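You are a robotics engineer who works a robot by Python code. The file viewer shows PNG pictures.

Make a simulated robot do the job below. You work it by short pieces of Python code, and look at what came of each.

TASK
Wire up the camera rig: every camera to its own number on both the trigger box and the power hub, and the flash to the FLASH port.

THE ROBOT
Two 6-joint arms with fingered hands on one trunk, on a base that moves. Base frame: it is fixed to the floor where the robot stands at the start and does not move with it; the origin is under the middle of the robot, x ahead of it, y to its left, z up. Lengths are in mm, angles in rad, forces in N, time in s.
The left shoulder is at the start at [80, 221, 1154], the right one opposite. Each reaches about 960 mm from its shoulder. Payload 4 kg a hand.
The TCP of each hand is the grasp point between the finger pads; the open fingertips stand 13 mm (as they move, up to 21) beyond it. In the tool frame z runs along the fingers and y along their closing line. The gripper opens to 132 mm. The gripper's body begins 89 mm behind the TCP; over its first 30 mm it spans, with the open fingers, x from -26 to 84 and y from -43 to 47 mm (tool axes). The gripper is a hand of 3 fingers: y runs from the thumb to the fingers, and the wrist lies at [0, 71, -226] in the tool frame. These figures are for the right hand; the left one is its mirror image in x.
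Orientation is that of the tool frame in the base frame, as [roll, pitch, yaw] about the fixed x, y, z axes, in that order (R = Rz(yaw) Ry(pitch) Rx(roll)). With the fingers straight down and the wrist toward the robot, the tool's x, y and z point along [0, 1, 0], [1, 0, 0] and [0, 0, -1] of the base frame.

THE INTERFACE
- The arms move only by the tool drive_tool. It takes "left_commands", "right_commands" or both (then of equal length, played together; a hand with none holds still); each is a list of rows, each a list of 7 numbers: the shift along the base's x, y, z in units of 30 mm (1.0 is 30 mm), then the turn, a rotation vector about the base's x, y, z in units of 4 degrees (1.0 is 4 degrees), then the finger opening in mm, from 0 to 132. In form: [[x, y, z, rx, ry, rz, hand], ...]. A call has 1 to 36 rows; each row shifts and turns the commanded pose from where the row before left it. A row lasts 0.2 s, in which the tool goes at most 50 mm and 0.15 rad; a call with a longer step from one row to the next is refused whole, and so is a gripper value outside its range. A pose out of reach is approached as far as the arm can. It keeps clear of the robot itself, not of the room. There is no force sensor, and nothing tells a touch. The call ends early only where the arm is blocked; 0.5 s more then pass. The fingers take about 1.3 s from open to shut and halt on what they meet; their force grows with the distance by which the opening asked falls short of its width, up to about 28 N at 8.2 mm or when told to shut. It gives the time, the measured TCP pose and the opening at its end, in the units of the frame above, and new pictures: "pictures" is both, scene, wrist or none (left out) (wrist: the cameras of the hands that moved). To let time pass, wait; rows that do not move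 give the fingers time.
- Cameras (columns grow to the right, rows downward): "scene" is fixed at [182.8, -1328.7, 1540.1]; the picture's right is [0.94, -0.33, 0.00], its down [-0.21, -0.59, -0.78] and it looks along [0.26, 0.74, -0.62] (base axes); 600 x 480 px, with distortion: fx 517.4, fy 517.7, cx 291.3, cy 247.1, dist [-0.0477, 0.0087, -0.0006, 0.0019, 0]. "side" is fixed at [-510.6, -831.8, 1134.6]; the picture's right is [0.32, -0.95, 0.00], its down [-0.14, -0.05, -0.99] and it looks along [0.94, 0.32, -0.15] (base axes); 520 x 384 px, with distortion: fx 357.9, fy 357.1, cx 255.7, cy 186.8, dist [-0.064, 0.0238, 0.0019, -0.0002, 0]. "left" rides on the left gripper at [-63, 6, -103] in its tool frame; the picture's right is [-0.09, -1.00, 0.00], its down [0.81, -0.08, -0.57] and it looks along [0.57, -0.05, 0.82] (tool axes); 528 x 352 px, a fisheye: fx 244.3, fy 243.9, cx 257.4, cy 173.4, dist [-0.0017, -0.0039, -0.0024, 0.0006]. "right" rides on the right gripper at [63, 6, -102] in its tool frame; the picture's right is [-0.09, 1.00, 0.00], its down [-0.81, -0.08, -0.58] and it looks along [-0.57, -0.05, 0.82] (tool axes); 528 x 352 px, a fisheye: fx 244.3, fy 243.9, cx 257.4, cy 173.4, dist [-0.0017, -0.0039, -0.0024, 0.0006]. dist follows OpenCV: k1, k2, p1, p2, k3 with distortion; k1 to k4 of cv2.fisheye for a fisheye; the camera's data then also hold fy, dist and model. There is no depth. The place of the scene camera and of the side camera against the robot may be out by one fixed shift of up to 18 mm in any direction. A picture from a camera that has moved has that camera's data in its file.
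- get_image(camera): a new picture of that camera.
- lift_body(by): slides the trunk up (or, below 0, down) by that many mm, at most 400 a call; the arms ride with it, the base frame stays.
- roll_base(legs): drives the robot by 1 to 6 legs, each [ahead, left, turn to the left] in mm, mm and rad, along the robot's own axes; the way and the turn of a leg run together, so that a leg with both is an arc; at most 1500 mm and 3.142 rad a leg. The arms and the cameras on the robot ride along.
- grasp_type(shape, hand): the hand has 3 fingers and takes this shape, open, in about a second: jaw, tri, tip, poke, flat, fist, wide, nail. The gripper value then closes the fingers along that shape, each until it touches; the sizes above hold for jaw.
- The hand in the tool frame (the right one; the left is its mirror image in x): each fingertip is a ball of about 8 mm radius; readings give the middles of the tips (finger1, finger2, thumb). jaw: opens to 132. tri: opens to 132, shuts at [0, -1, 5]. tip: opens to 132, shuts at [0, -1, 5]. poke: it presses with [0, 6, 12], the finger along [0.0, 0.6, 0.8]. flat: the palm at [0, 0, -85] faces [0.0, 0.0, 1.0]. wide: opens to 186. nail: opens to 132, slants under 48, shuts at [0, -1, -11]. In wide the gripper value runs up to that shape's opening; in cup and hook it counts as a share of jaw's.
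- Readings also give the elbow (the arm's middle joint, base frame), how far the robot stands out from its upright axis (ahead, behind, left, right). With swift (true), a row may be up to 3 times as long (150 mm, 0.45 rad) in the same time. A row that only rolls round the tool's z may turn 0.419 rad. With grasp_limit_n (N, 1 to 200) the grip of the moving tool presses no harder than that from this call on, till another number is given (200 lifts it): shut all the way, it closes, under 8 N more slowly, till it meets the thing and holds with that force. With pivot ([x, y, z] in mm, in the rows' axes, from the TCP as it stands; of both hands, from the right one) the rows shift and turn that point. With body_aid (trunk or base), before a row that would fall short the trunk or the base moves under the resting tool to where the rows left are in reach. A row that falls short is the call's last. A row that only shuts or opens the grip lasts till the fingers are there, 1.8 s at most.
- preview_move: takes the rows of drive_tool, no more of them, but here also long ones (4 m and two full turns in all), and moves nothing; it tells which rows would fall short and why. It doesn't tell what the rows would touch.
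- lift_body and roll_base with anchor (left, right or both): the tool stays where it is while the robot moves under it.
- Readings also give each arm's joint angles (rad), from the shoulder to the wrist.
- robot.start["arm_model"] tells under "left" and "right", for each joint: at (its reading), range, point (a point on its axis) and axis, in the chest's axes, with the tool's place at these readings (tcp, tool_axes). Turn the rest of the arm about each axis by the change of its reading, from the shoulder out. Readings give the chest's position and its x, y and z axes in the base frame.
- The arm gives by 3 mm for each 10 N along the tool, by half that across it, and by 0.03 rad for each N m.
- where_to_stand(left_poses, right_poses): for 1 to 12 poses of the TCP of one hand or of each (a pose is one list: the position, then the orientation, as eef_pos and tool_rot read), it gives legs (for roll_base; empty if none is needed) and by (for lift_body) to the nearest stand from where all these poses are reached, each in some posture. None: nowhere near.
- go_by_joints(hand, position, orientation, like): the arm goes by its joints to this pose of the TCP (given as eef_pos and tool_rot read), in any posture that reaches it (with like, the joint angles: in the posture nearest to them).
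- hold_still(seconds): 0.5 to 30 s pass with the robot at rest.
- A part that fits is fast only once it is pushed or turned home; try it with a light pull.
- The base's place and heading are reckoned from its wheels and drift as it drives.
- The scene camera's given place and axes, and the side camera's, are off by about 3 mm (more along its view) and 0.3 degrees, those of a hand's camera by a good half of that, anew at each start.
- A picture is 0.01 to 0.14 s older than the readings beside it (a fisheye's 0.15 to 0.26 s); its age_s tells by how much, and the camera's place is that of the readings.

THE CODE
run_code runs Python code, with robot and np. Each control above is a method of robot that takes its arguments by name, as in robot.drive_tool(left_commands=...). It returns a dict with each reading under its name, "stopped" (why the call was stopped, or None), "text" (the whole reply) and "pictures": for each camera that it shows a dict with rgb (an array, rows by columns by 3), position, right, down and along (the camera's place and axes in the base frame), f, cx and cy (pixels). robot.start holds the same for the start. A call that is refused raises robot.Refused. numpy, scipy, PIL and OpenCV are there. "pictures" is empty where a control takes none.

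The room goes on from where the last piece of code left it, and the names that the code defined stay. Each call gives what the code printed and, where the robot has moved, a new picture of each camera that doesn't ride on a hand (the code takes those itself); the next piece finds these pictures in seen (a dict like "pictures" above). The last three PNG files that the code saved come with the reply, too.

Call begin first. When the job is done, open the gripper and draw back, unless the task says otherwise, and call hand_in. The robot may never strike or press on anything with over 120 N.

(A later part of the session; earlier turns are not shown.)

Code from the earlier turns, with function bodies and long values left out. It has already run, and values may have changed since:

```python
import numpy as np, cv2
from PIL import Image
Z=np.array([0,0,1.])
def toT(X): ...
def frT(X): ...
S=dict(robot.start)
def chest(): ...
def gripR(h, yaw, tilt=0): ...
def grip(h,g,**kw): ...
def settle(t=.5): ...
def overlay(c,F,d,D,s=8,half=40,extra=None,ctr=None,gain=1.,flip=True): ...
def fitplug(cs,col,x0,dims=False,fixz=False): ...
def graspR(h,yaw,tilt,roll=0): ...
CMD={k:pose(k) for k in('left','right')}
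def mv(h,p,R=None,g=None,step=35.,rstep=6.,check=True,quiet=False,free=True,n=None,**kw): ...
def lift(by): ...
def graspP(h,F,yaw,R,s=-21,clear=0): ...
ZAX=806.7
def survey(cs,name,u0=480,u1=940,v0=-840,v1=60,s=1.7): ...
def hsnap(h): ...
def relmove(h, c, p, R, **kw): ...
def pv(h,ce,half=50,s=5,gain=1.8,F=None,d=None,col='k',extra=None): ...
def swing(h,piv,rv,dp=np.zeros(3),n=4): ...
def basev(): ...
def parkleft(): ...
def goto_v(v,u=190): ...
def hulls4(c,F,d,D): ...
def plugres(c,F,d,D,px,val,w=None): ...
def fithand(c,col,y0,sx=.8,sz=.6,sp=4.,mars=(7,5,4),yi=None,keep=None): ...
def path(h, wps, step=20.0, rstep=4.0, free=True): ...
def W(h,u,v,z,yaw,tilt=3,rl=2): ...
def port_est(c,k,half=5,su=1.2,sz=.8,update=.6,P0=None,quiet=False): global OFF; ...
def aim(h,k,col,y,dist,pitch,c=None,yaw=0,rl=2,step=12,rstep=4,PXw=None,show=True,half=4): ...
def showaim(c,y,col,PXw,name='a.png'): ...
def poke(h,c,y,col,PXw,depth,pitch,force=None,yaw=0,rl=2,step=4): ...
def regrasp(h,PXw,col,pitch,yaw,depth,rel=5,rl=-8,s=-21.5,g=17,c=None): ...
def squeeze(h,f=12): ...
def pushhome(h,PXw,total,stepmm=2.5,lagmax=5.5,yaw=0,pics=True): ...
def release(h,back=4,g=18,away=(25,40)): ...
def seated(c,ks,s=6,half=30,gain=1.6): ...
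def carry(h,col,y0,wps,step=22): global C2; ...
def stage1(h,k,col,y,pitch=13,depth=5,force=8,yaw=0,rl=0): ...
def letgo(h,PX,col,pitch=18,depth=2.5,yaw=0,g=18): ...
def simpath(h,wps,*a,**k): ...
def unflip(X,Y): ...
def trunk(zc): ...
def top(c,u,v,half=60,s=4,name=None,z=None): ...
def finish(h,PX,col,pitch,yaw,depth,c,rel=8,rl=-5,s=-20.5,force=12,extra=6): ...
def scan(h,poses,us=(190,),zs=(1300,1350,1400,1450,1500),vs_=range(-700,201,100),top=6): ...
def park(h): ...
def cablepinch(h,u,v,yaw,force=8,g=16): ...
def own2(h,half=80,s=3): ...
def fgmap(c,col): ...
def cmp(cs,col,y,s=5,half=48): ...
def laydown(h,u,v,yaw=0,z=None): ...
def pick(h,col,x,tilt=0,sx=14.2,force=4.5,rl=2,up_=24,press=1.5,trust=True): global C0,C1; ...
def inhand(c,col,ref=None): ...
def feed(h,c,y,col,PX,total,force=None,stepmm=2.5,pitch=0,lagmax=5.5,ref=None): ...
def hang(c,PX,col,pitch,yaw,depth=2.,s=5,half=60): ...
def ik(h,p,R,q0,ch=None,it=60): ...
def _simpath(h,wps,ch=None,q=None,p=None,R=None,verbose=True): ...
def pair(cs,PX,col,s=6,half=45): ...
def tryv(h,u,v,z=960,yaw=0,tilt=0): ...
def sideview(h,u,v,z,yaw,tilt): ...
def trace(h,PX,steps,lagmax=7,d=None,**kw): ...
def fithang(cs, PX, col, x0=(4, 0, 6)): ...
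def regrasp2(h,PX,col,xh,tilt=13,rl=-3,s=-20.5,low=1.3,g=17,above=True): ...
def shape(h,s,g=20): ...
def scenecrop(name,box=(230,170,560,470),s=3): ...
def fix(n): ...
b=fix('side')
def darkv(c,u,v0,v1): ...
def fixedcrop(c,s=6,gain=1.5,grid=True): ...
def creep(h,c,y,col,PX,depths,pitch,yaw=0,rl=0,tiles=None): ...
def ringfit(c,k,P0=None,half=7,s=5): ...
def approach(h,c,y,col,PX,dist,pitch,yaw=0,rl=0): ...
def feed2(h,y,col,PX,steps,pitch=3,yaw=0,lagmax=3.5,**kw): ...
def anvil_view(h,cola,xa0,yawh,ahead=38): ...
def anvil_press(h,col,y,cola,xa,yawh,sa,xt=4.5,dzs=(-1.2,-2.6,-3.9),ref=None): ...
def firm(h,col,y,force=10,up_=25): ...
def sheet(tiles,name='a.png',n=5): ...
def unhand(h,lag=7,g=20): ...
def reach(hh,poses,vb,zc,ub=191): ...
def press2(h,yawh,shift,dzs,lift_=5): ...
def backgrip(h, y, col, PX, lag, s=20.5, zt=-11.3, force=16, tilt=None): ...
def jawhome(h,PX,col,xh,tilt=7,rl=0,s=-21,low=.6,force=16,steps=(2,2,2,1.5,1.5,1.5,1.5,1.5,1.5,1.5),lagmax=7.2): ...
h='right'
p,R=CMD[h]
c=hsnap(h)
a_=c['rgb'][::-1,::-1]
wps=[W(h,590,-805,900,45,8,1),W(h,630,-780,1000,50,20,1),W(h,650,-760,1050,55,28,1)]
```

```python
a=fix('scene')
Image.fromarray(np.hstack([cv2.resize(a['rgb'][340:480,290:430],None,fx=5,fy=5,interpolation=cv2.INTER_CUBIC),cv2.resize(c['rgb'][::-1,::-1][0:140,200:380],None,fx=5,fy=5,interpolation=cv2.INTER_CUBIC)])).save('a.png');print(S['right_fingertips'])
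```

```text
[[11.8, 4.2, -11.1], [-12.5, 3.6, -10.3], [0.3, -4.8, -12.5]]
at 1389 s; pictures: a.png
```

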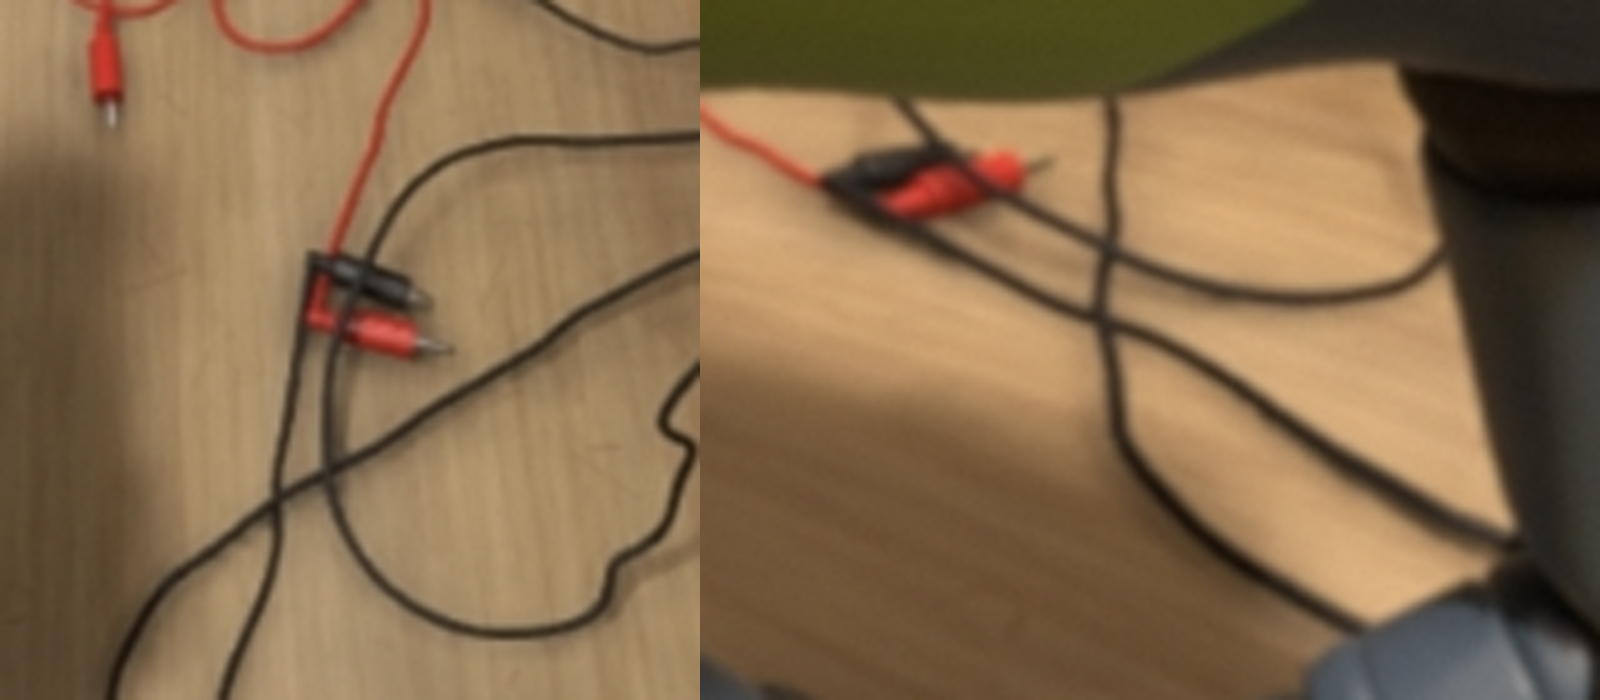

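```python
path(h,[W(h,590,-800,880,42,4,1)],step=10);settle();c=hsnap(h)
Image.fromarray(c['rgb'][::-1,::-1]).resize((1056,704),Image.BICUBIC).save('a.png')
```

```text
path end [ 591.1  -800.94  881.3 ] gap 0.0 t 1392.7
at 1393 s; pictures: scene, side, a.png
```

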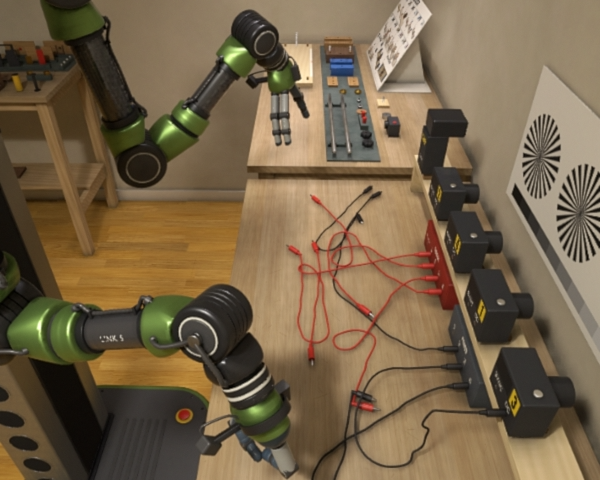

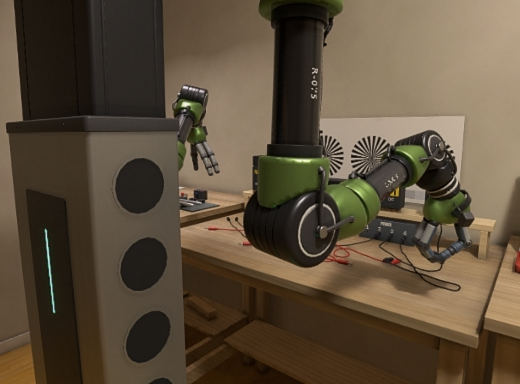

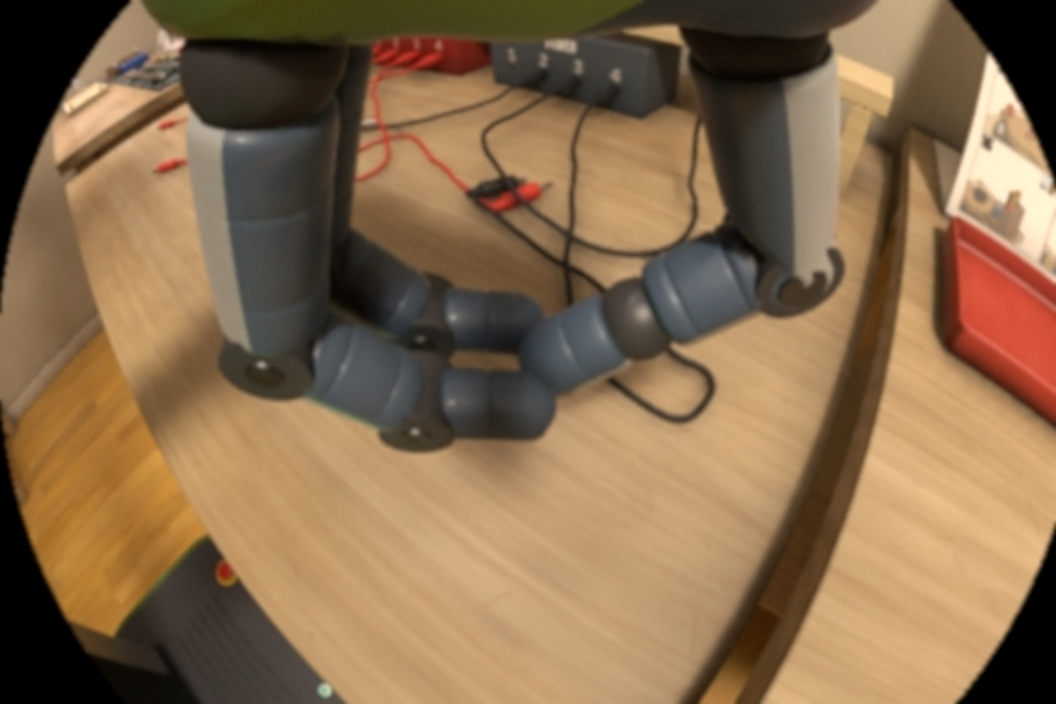

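```python
mv(h,frT([720,-660,865]),gripR(h,40,0),quiet=True,g=110,grasp_limit_n=200);settle();c=hsnap(h)
top(c,730,-650,half=90,s=4.5,name='a.png');
```

```text
at 1398 s; pictures: scene, side, a.png
```

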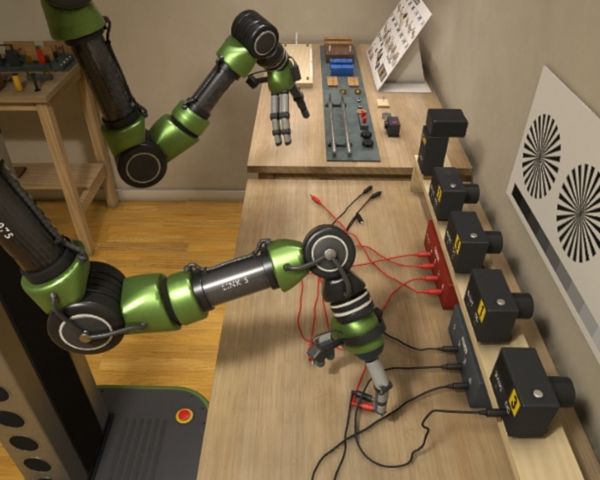

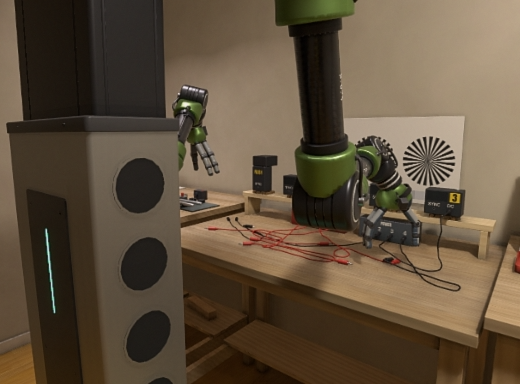

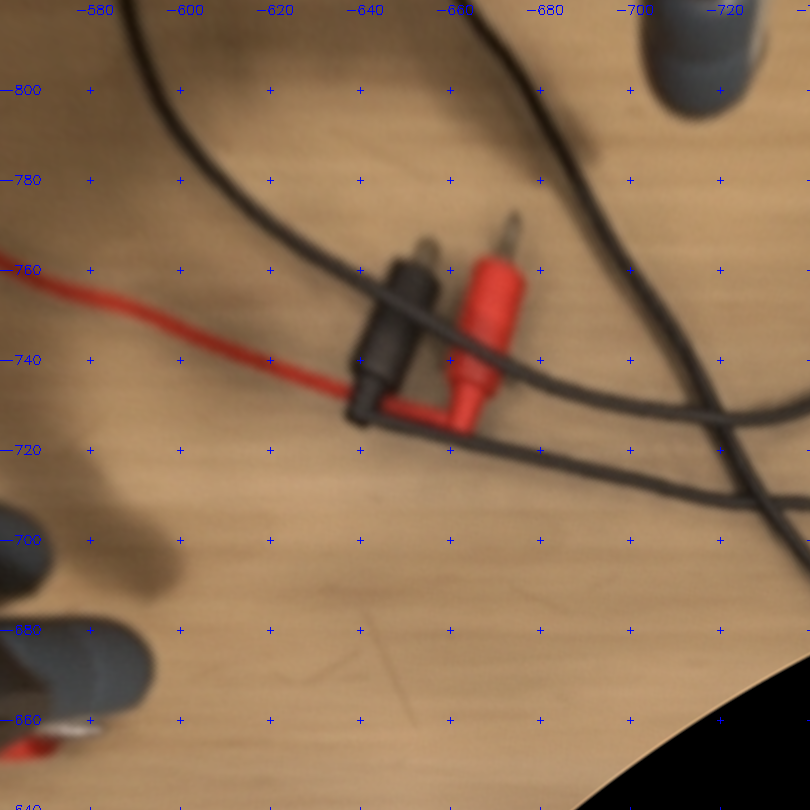

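```python
cablepinch(h,744,-606,72,force=6)
if S['right_finger_gap']>3: grip(h,0)
p,R=CMD[h]
path(h,[(p+Z*3,R),W(h,715,-612,803,75,0,1),W(h,680,-622,806,80,0,1)],step=6,rstep=3);settle()
c=hsnap(h);a=fix('scene')
Image.fromarray(np.hstack([cv2.resize(a['rgb'][340:480,290:430],None,fx=5,fy=5,interpolation=cv2.INTER_CUBIC),top(c,700,-660,half=70,s=5)])).save('a.png');print(S['right_fingertips'])
```

```text
right at [ 743.1  -606.21  800.3 ] err [-0.07 -0.48  2.11] [ 0.29 -0.03 -0.03] gap 16.2 t 1400.4
path end [ 680.46 -621.74  805.5 ] gap 0.0 t 1405.1
[[11.9, 1.1, -11.9], [-11.5, 0.6, -12.3], [-0.1, -9.4, -14.1]]
at 1406 s; pictures: scene, side, a.png
```

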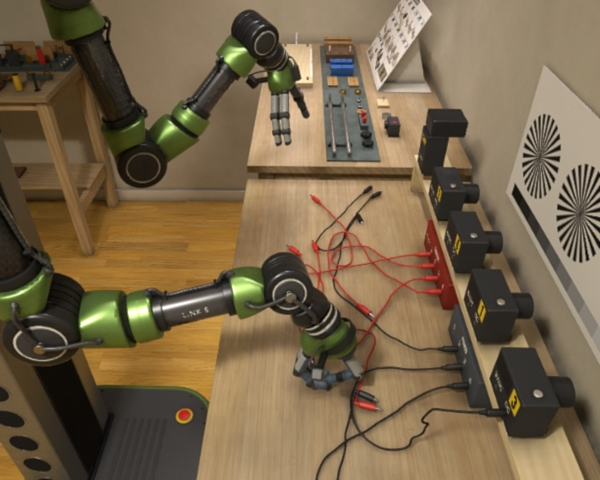

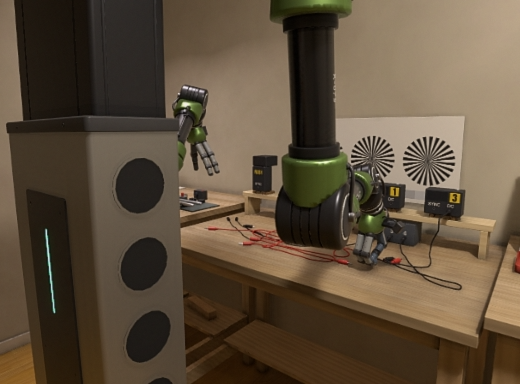

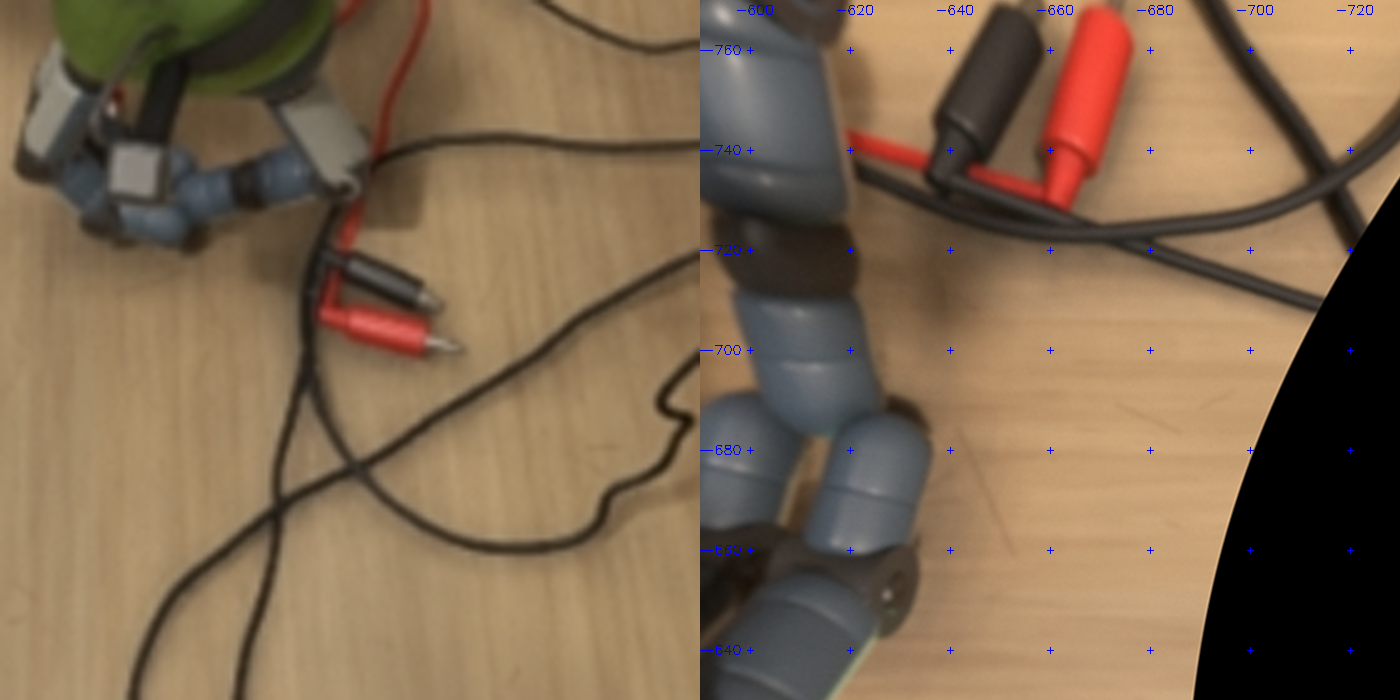

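```python
grip(h,30,grasp_limit_n=200);p,R=CMD[h];mv(h,p+Z*45,R,step=10,quiet=True)
mv(h,frT([752,-655,865]),gripR(h,0,0),quiet=True,g=132);settle();c=hsnap(h)
xk,(F,d,D),e1=fitplug([c],'k',[766,-653,ZAX,-26,0],fixz=True);xr,(F2,d2,D2),e2=fitplug([c],'r',[765,-672,ZAX+.4,-12,0],fixz=True);print(xk,e1,xr,e2,S['right_fingertips'])
sheet([top(c,760,-655,half=70,s=4),overlay(c,F,d,D,s=5,half=56)])
```

```text
[ 763.08 -652.79  806.7   -23.7    -0.05] 0.6689122217430493 [ 762.55 -670.87  807.12  -17.68    0.01] 0.4379910341535885 [[12.4, 74.0, 5.4], [-11.8, 74.2, 5.4], [0.4, -75.0, 3.5]]
at 1412 s; pictures: scene, side, a.png
```

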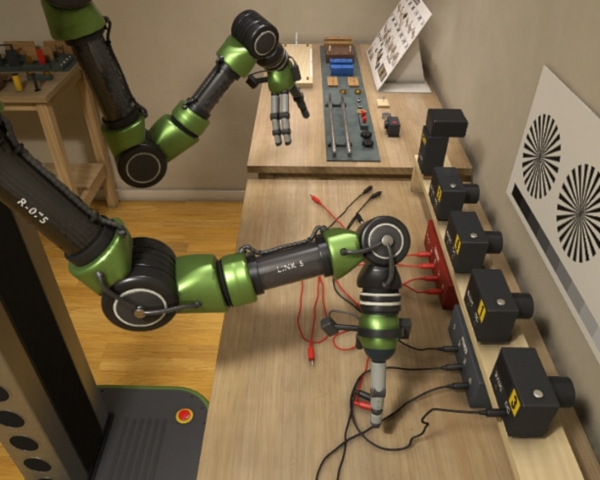

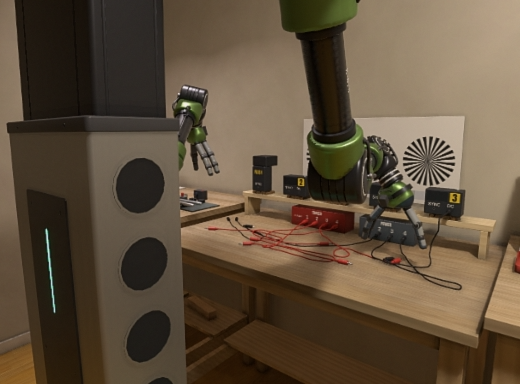

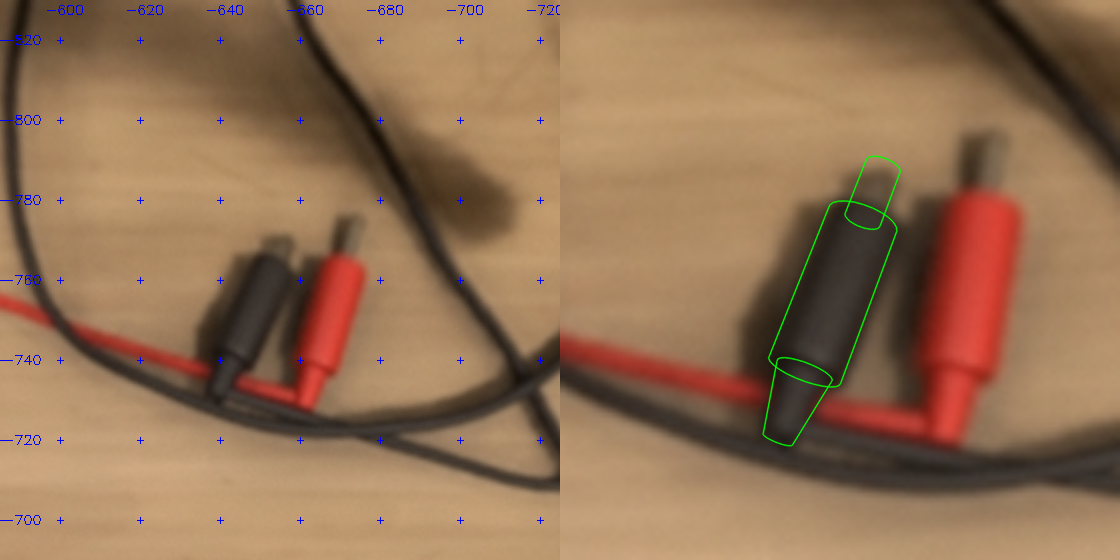

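```python
def tipat(h,u,v,z,yaw=0,tilt=0,rl=15,i=2):
    R=graspR(h,yaw,tilt,rl);return frT([u,v,z])-R@np.array(S[h+'_fingertips'][i]),R
wps=[tipat(h,769,-664,850),tipat(h,769,-664,820)]
print(toT(wps[0][0]))
path(h,wps,step=12)
path(h,[tipat(h,768,-664,811.5)],step=3,free=False)
path(h,[tipat(h,768,-650,811.5),tipat(h,768,-638,811.5),tipat(h,768,-660,811.5),tipat(h,768,-674,811.5),tipat(h,768,-666,811.5),tipat(h,768,-666,850)],step=4)
mv(h,frT([752,-650,860]),gripR(h,0,0),quiet=True);settle();c=hsnap(h)
top(c,760,-650,half=70,s=4,name='a.png');
```

```text
[ 769.4  -592.46  872.79]
path end [ 769.36 -590.78  843.5 ] gap 131.1 t 1414.3
path end [ 767.64 -593.03  834.2 ] gap 131.1 t 1415.4
path end [ 767.36 -593.99  872.7 ] gap 131.3 t 1421.8
at 1423 s; pictures: scene, side, a.png
```

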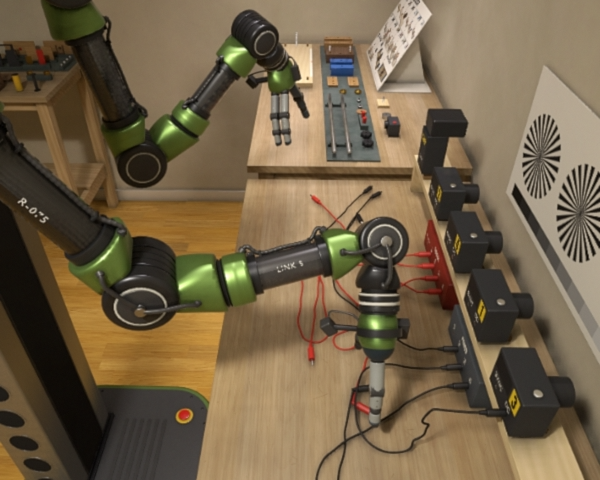

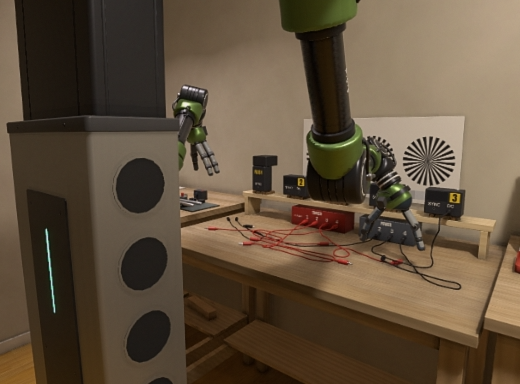

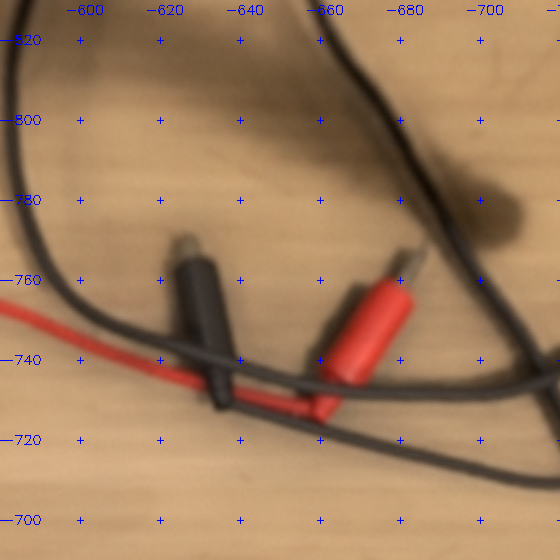

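```python
mv(h,frT([690,-750,870]),gripR(h,60,0),quiet=True);settle();c=hsnap(h)
top(c,690,-730,half=110,s=3.5,name='a.png');
```

```text
at 1427 s; pictures: scene, side, a.png
```

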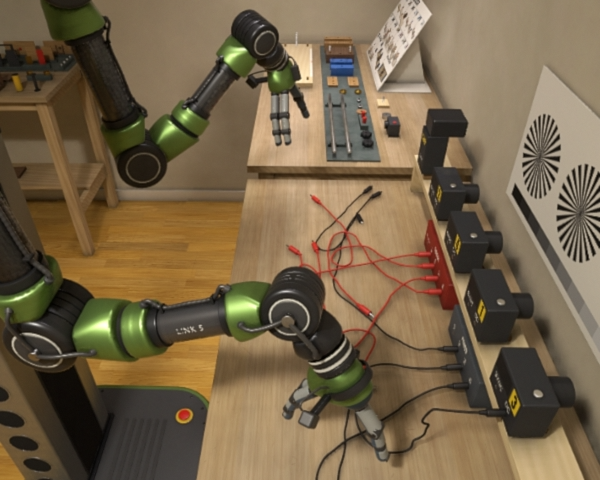

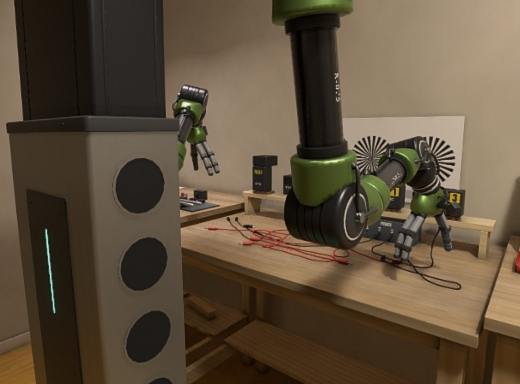

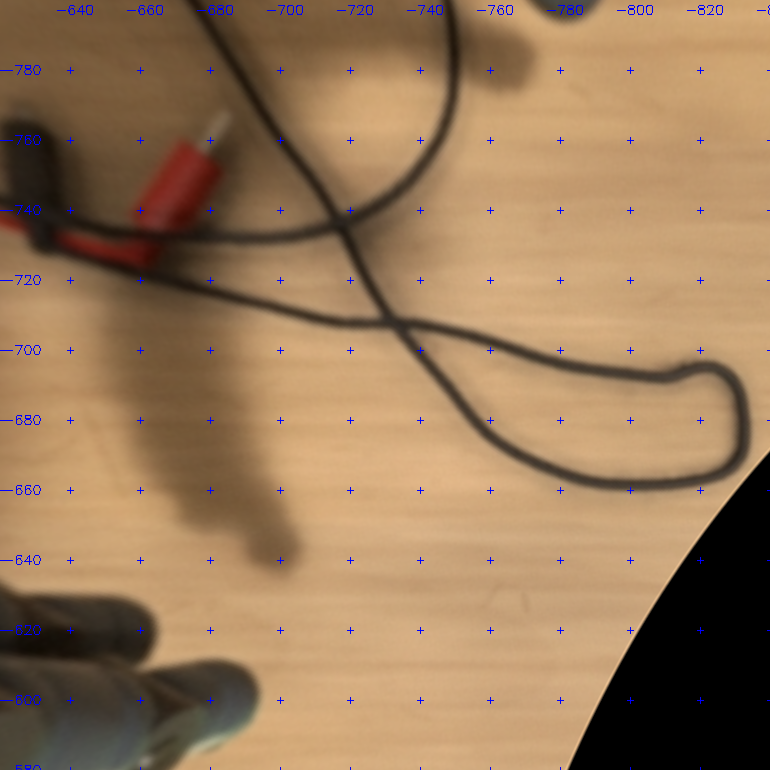

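```python
cablepinch(h,698,-775,76,force=8)
if S['right_finger_gap']>3: grip(h,0)
p,R=CMD[h];print(S['right_fingertips'])
wps=[(p+Z*10,R),W(h,695,-745,860,76,0,1),W(h,685,-715,930,70,10,1),W(h,670,-700,1015,65,22,1)]
path(h,wps,step=9,rstep=3);settle(2.)
c=hsnap(h);a=fix('scene');b=fix('side')
Image.fromarray(np.hstack([cv2.resize(a['rgb'][340:480,280:420],None,fx=4,fy=4,interpolation=cv2.INTER_CUBIC),cv2.resize(b['rgb'][170:310,350:490],None,fx=4,fy=4,interpolation=cv2.INTER_CUBIC)])).save('a.png')
```

```text
Traceback (most recent call last):
  File "code240", line 2, in <module>
    cablepinch(h,698,-775,76,force=8)
    ~~~~~~~~~~^^^^^^^^^^^^^^^^^^^^^^^
  File "code94", line 4, in cablepinch
    mv(h,graspP(h,F,yaw,R,s=0,clear=15),R,g=g,grasp_limit_n=200,quiet=True)
    ~~^^^^^^^^^^^^^^^^^^^^^^^^^^^^^^^^^^^^^^^^^^^^^^^^^^^^^^^^^^^^^^^^^^^^^
  File "code26", line 12, in mv
    if e>0.01: raise Exception('unreachable %s margin %.2f err %.3f q %s'%(h,w,e,q[JI]))
               ^^^^^^^^^^^^^^^^^^^^^^^^^^^^^^^^^^^^^^^^^^^^^^^^^^^^^^^^^^^^^^^^^^^^^^^^^
Exception: unreachable right margin 0.00 err 0.035 q [ 0.15  0.05  1.67 -0.09 -1.04 -3.  ]
at 1427 s; pictures: none, as the robot has not moved
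```

```python
import inspect
cs=[]
tryv('right',690,-720,950,0,0)
tryv('right',720,-560,960,0,0)
tryv('left',700,-250,960,0,0)
tryv('left',720,-80,960,0,0)
survey(cs,'a.png');print(len(cs),S['robot x, y, heading'])
```

```text
right 720 -560 unreachable right margin 0.00 err 0.140 q [-0.38  0.4   1.56 -0.77 -2.01 -1.57]
left 700 -250 unreachable left margin 0.00 err 0.042 q [-0.15  0.28  1.78 -0.79 -2.01 -1.8 ]
2 [-17.1, -497.7, -0.366]
at 1433 s; pictures: scene, side, a.png
```

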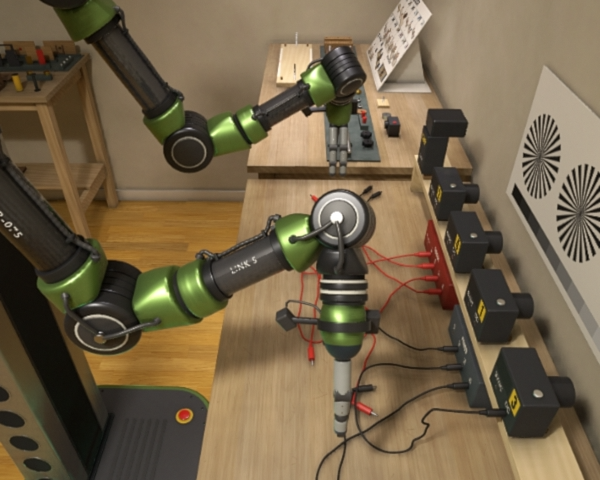

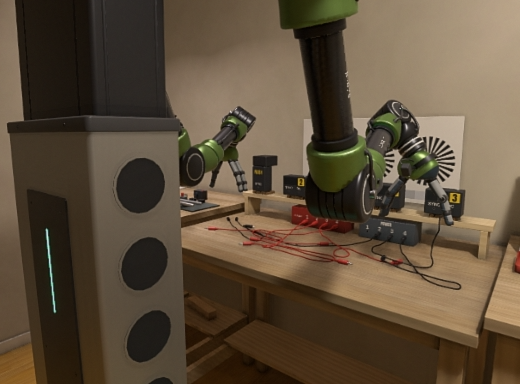

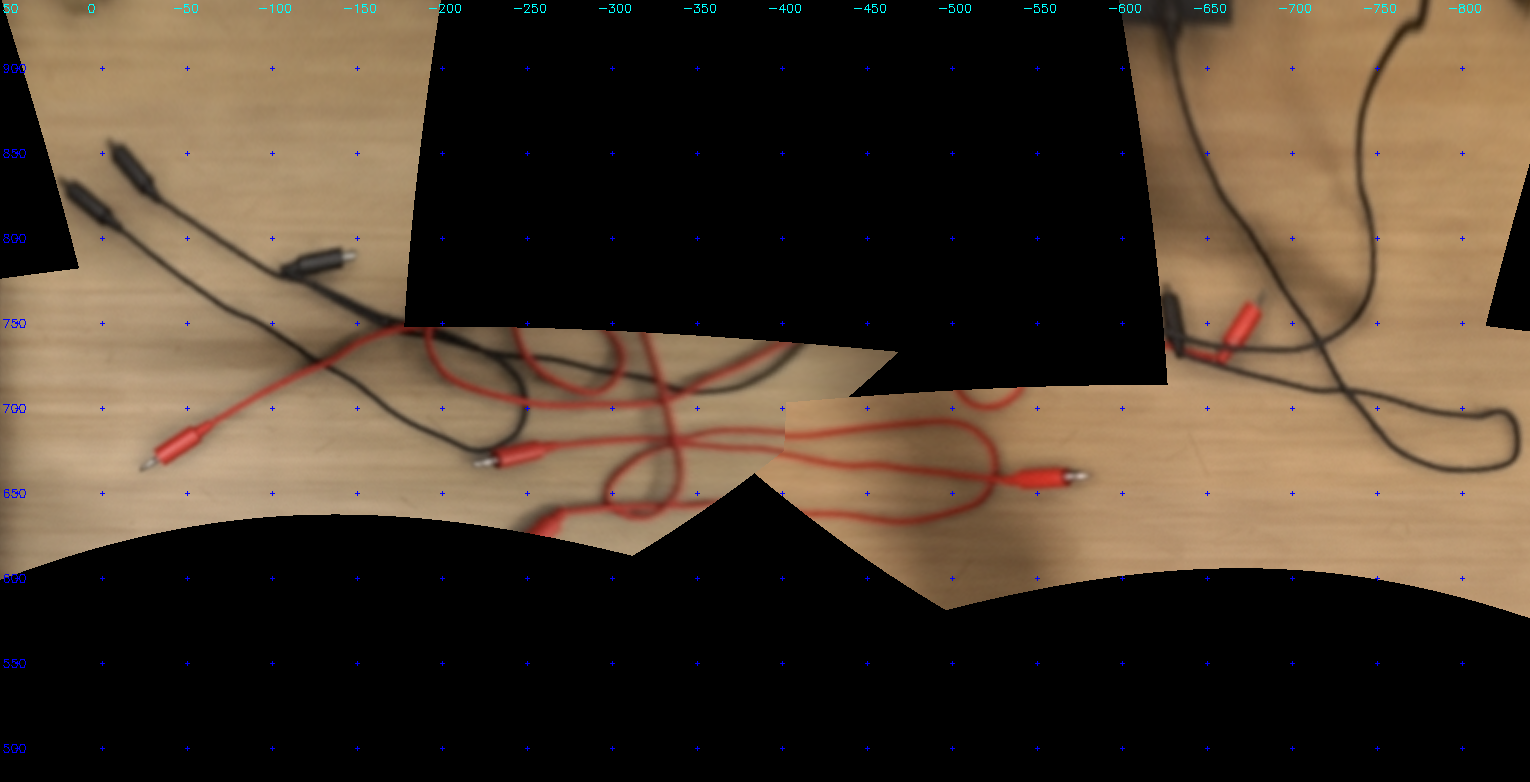

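```python
h='right'
mv(h,frT([745,-660,890]),gripR(h,0,0),quiet=True);settle();c=hsnap(h)
top(c,760,-660,half=130,s=3.5,name='a.png')
Image.fromarray(cv2.resize(c['rgb'][::-1,::-1],None,fx=2,fy=2,interpolation=cv2.INTER_CUBIC)).save('b.png')
```

```text
at 1434 s; pictures: scene, side, a.png, b.png
```

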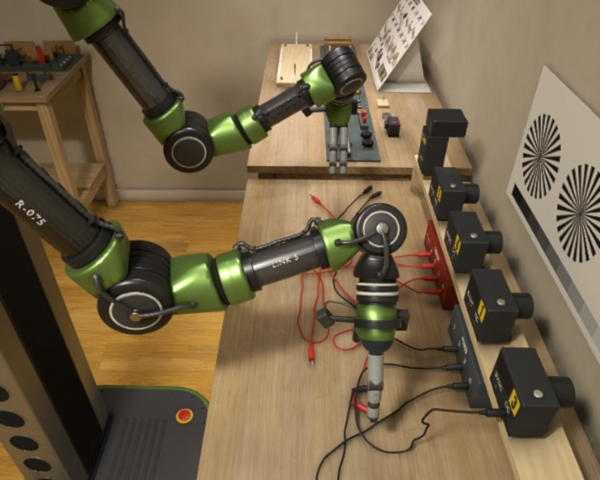

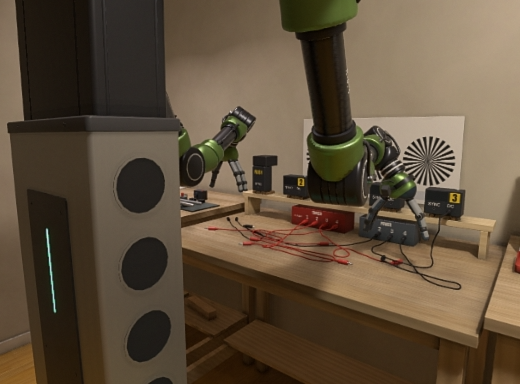

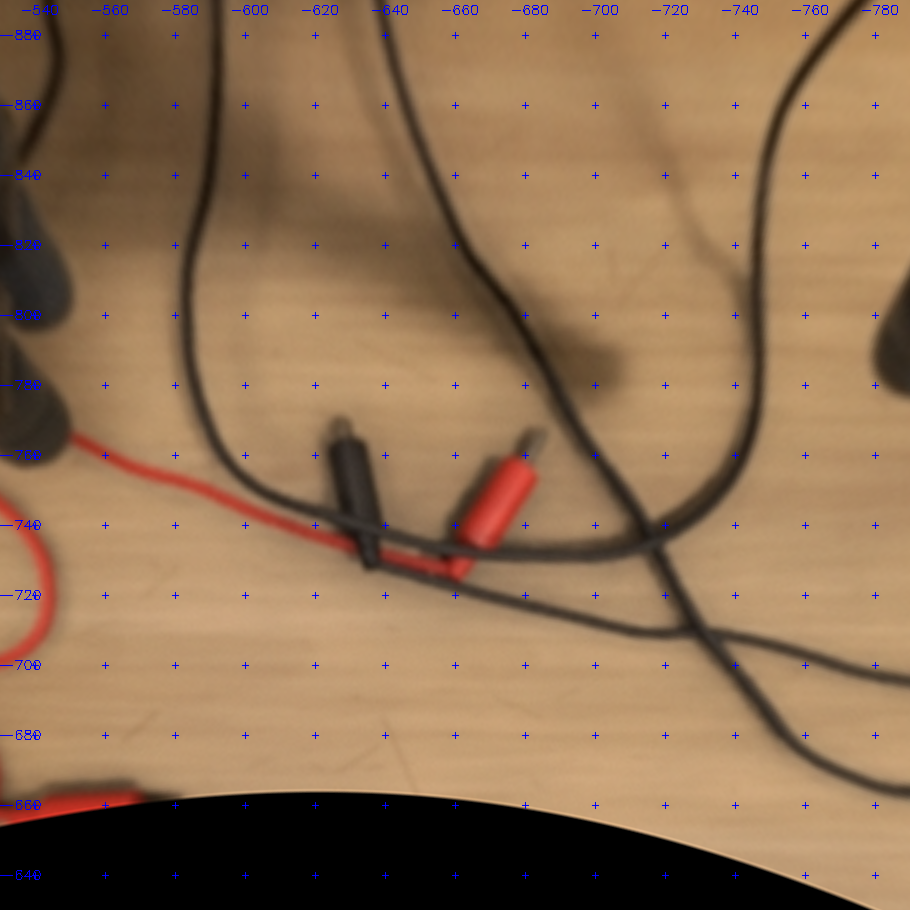

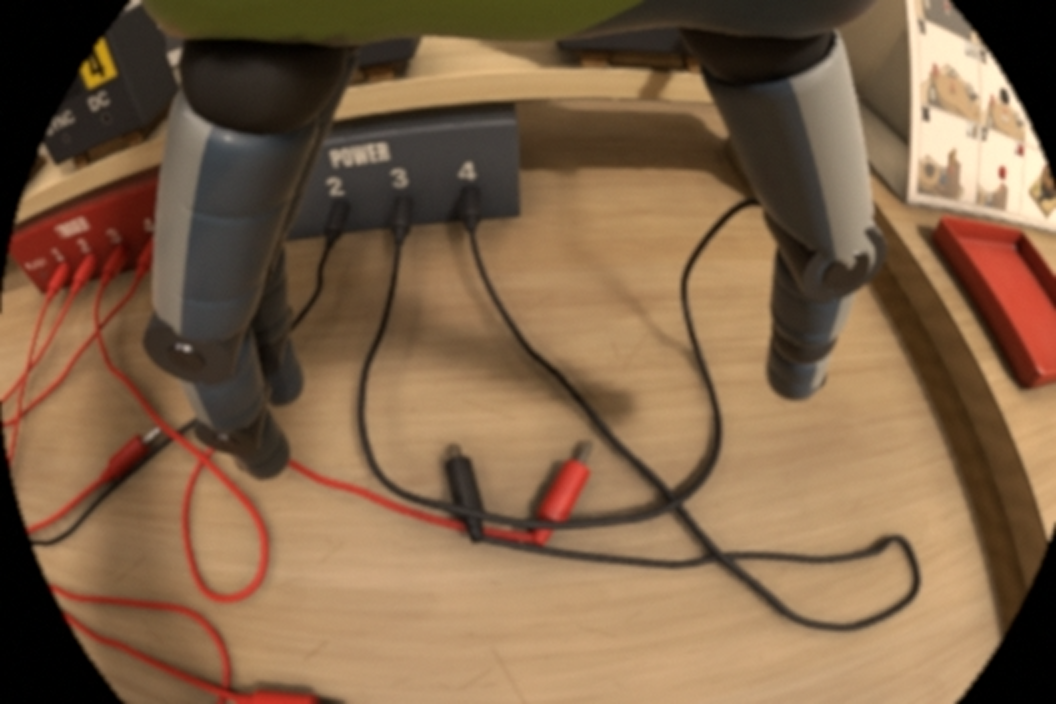

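```python
h='right'
mv(h,frT([660,-680,930]),gripR(h,20,0),g=16,quiet=True)
print(reach('right',[(696,-785,800,78,0,1),(660,-700,1000,60,10,1),(757,-679,800,-35,0,2),(655,-560,815,10,0,1),(880,-718,930,0,3,0)],-590,1400))
print(reach('right',[(696,-785,800,78,0,1),(660,-700,1000,60,10,1),(757,-679,800,-35,0,2),(655,-560,815,10,0,1),(880,-718,930,0,3,0)],-540,1400))
print(reach('right',[(696,-785,800,78,0,1),(660,-700,1000,60,10,1),(757,-679,800,-35,0,2),(655,-560,815,10,0,1),(880,-718,930,0,3,0)],-471,1400,159))
print(S['chest'] if 'chest' in S else [k for k in S])
```

```text
[0.22, 0.31, -1, 0.05, 0.2]
[0.07, 0.27, -1, 0.07, 0.22]
[-1, 0.35, 0.09, 0.17, 0.35]
['stopped', 'text', 'time_s', 'left_eef_pos', 'left_tool_rot', 'left_finger_gap', 'left_shape', 'left_fingertips', 'left_joint angles', 'left_elbow', 'right_eef_pos', 'right_tool_rot', 'right_finger_gap', 'right_shape', 'right_fingertips', 'right_joint angles', 'right_elbow', 'trunk travel left (down, up)', 'robot x, y, heading', 'stands out', 'chest position', 'chest axes', 'pictures', 'arm_model', "left joints allow a turn about the tool's z of", "right joints allow a turn about the tool's z of"]
at 1436 s; pictures: scene, side
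```

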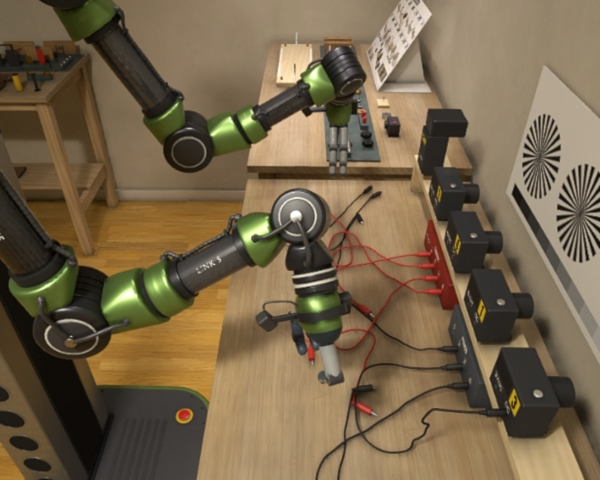

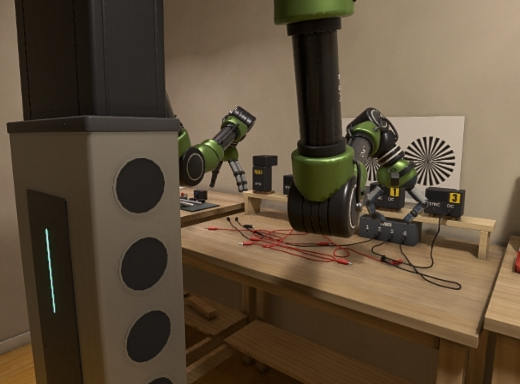

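```python
R=graspR(h,62,0,1)
mv(h,graspP(h,frT([696,-787,ZAX]),62,R,s=0,clear=25),R,g=14,quiet=True);settle();c=hsnap(h)
im=top(c,700,-770,half=80,s=5,z=803.5)
for t in S[h+'_fingertips']:
    q=toT(c['tcp']+c['R']@np.array(t));print(q);cv2.circle(im,(int((-770+80-q[1])*5),int((700+80-q[0])*5)),40,(0,255,0),1)
Image.fromarray(im).save('a.png')
```

```text
[ 675.5  -791.42  832.91]
[ 687.49 -770.4   833.91]
[ 709.19 -795.56  834.9 ]
at 1439 s; pictures: scene, side, a.png
```

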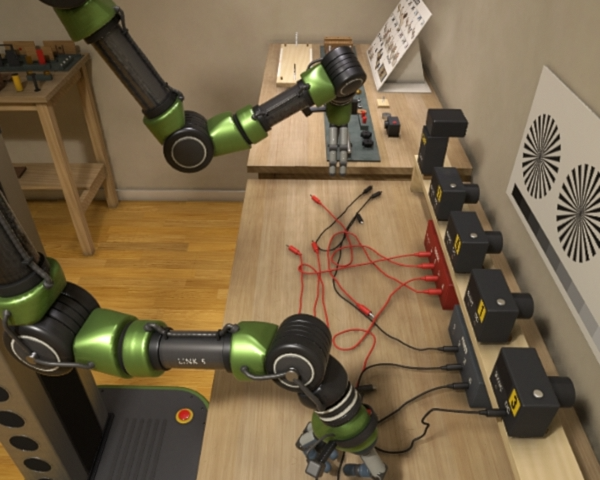

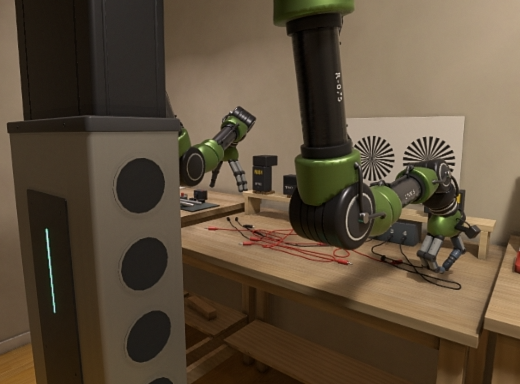

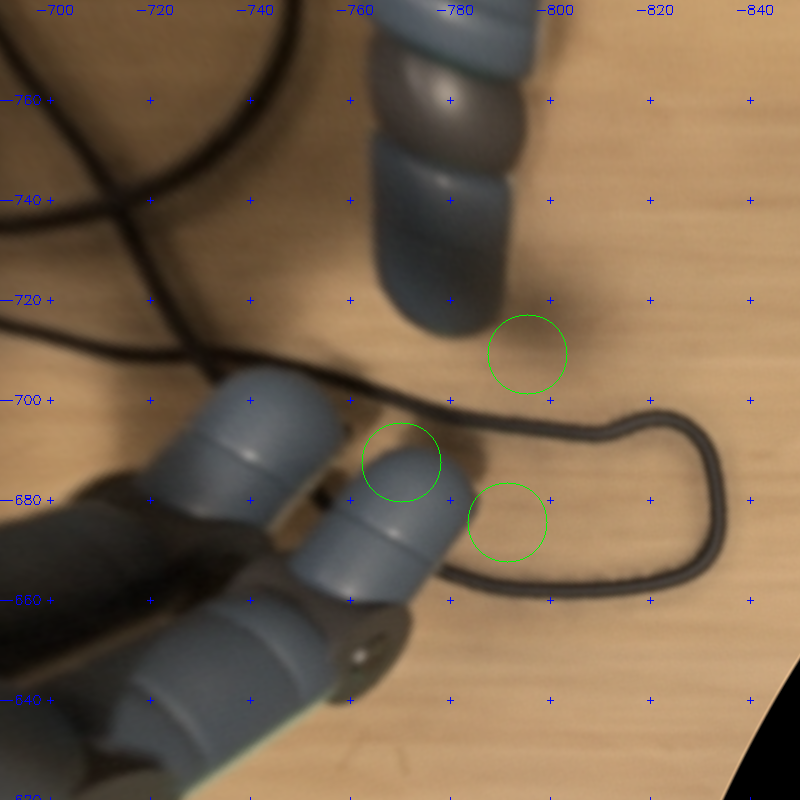

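```python
cablepinch(h,696,-787,62,force=7,g=14)
path(h,[W(h,692,-765,860,62,0,1),W(h,685,-715,915,62,5,1),W(h,670,-670,945,62,10,1)],step=15);settle()
c=hsnap(h);Image.fromarray(cv2.resize(c['rgb'][::-1,::-1],None,fx=2,fy=2,interpolation=cv2.INTER_CUBIC)).save('b.png')
s_=fix('scene');Image.fromarray(cv2.resize(s_['rgb'][280:480,250:500],None,fx=4,fy=4,interpolation=cv2.INTER_CUBIC)).save('a.png')
```

```text
right at [ 694.68 -787.75  798.9 ] err [-0.55 -1.16  0.71] [ 0.05 -0.15 -0.29] gap 13.7 t 1440.7
path end [ 670.6  -671.38  944.2 ] gap 0.2 t 1445.4
at 1446 s; pictures: scene, side, b.png, a.png
```

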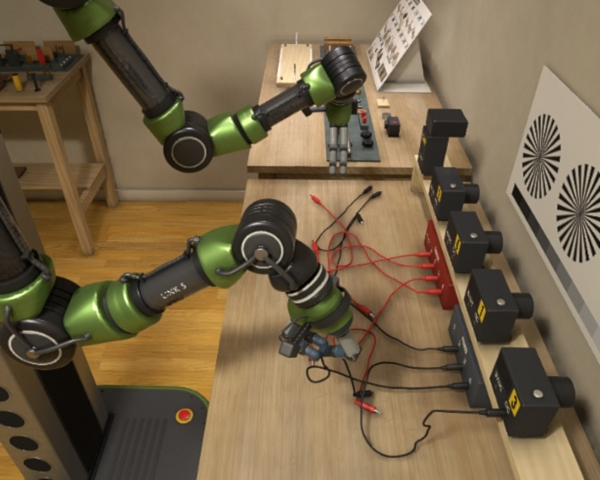

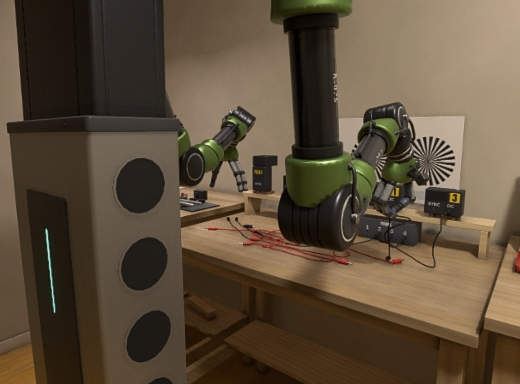

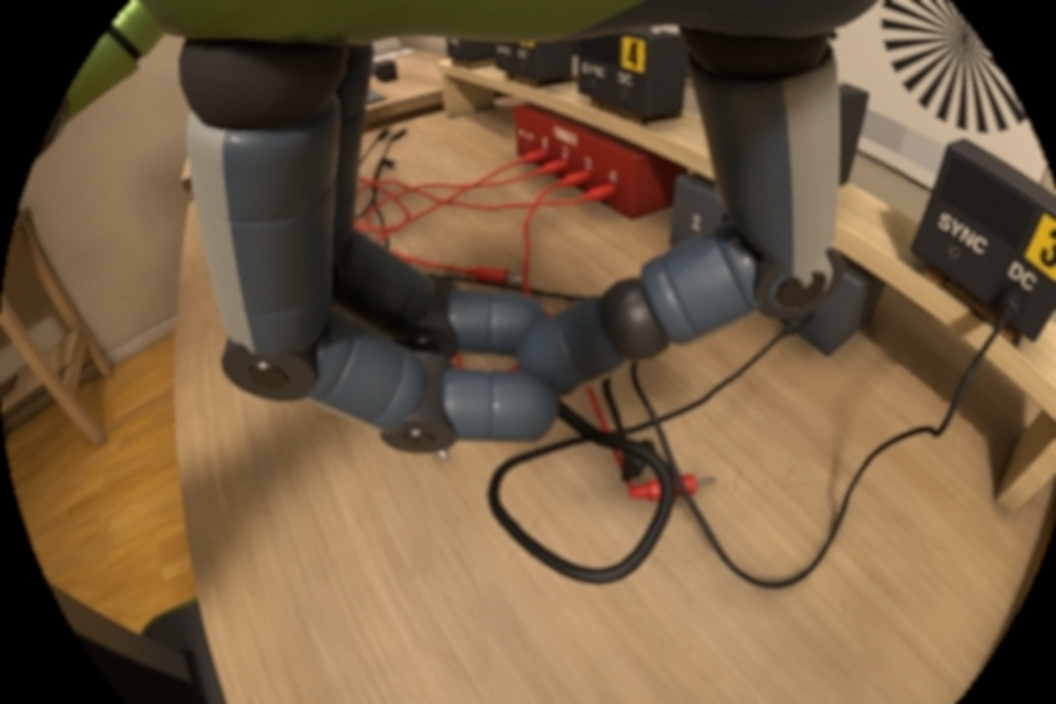

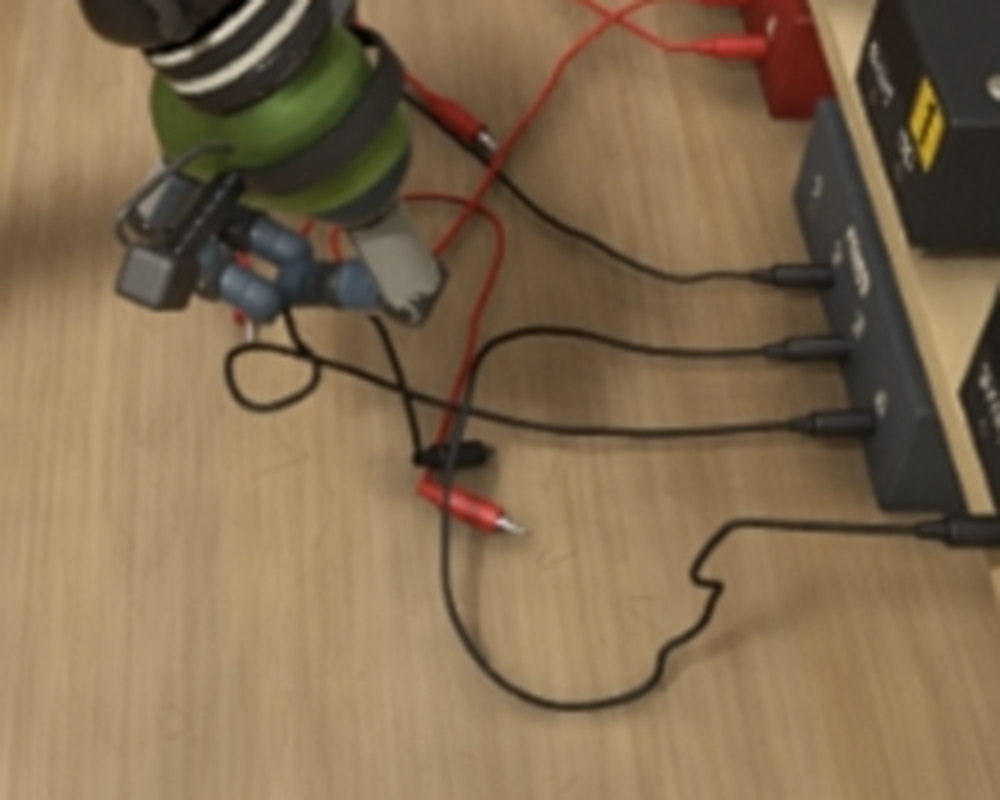

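```python
def sc(name='a.png',box=(250,280,500,480),s=4):
    s_=fix('scene');im=cv2.resize(s_['rgb'][box[1]:box[3],box[0]:box[2]],None,fx=s,fy=s,interpolation=cv2.INTER_CUBIC);Image.fromarray(im).save(name);return s_
def wc(h,name='b.png'):
    c=hsnap(h);Image.fromarray(cv2.resize(c['rgb'][::-1,::-1],None,fx=2,fy=2,interpolation=cv2.INTER_CUBIC)).save(name);return c
path(h,[W(h,645,-670,965,62,12,1),W(h,625,-680,1000,62,15,1)],step=10);settle(1)
c=wc(h);s_=sc(box=(200,280,450,480))
```

```text
path end [ 624.04 -680.23  999.4 ] gap 0.2 t 1448.3
at 1449 s; pictures: scene, side, b.png, a.png
```

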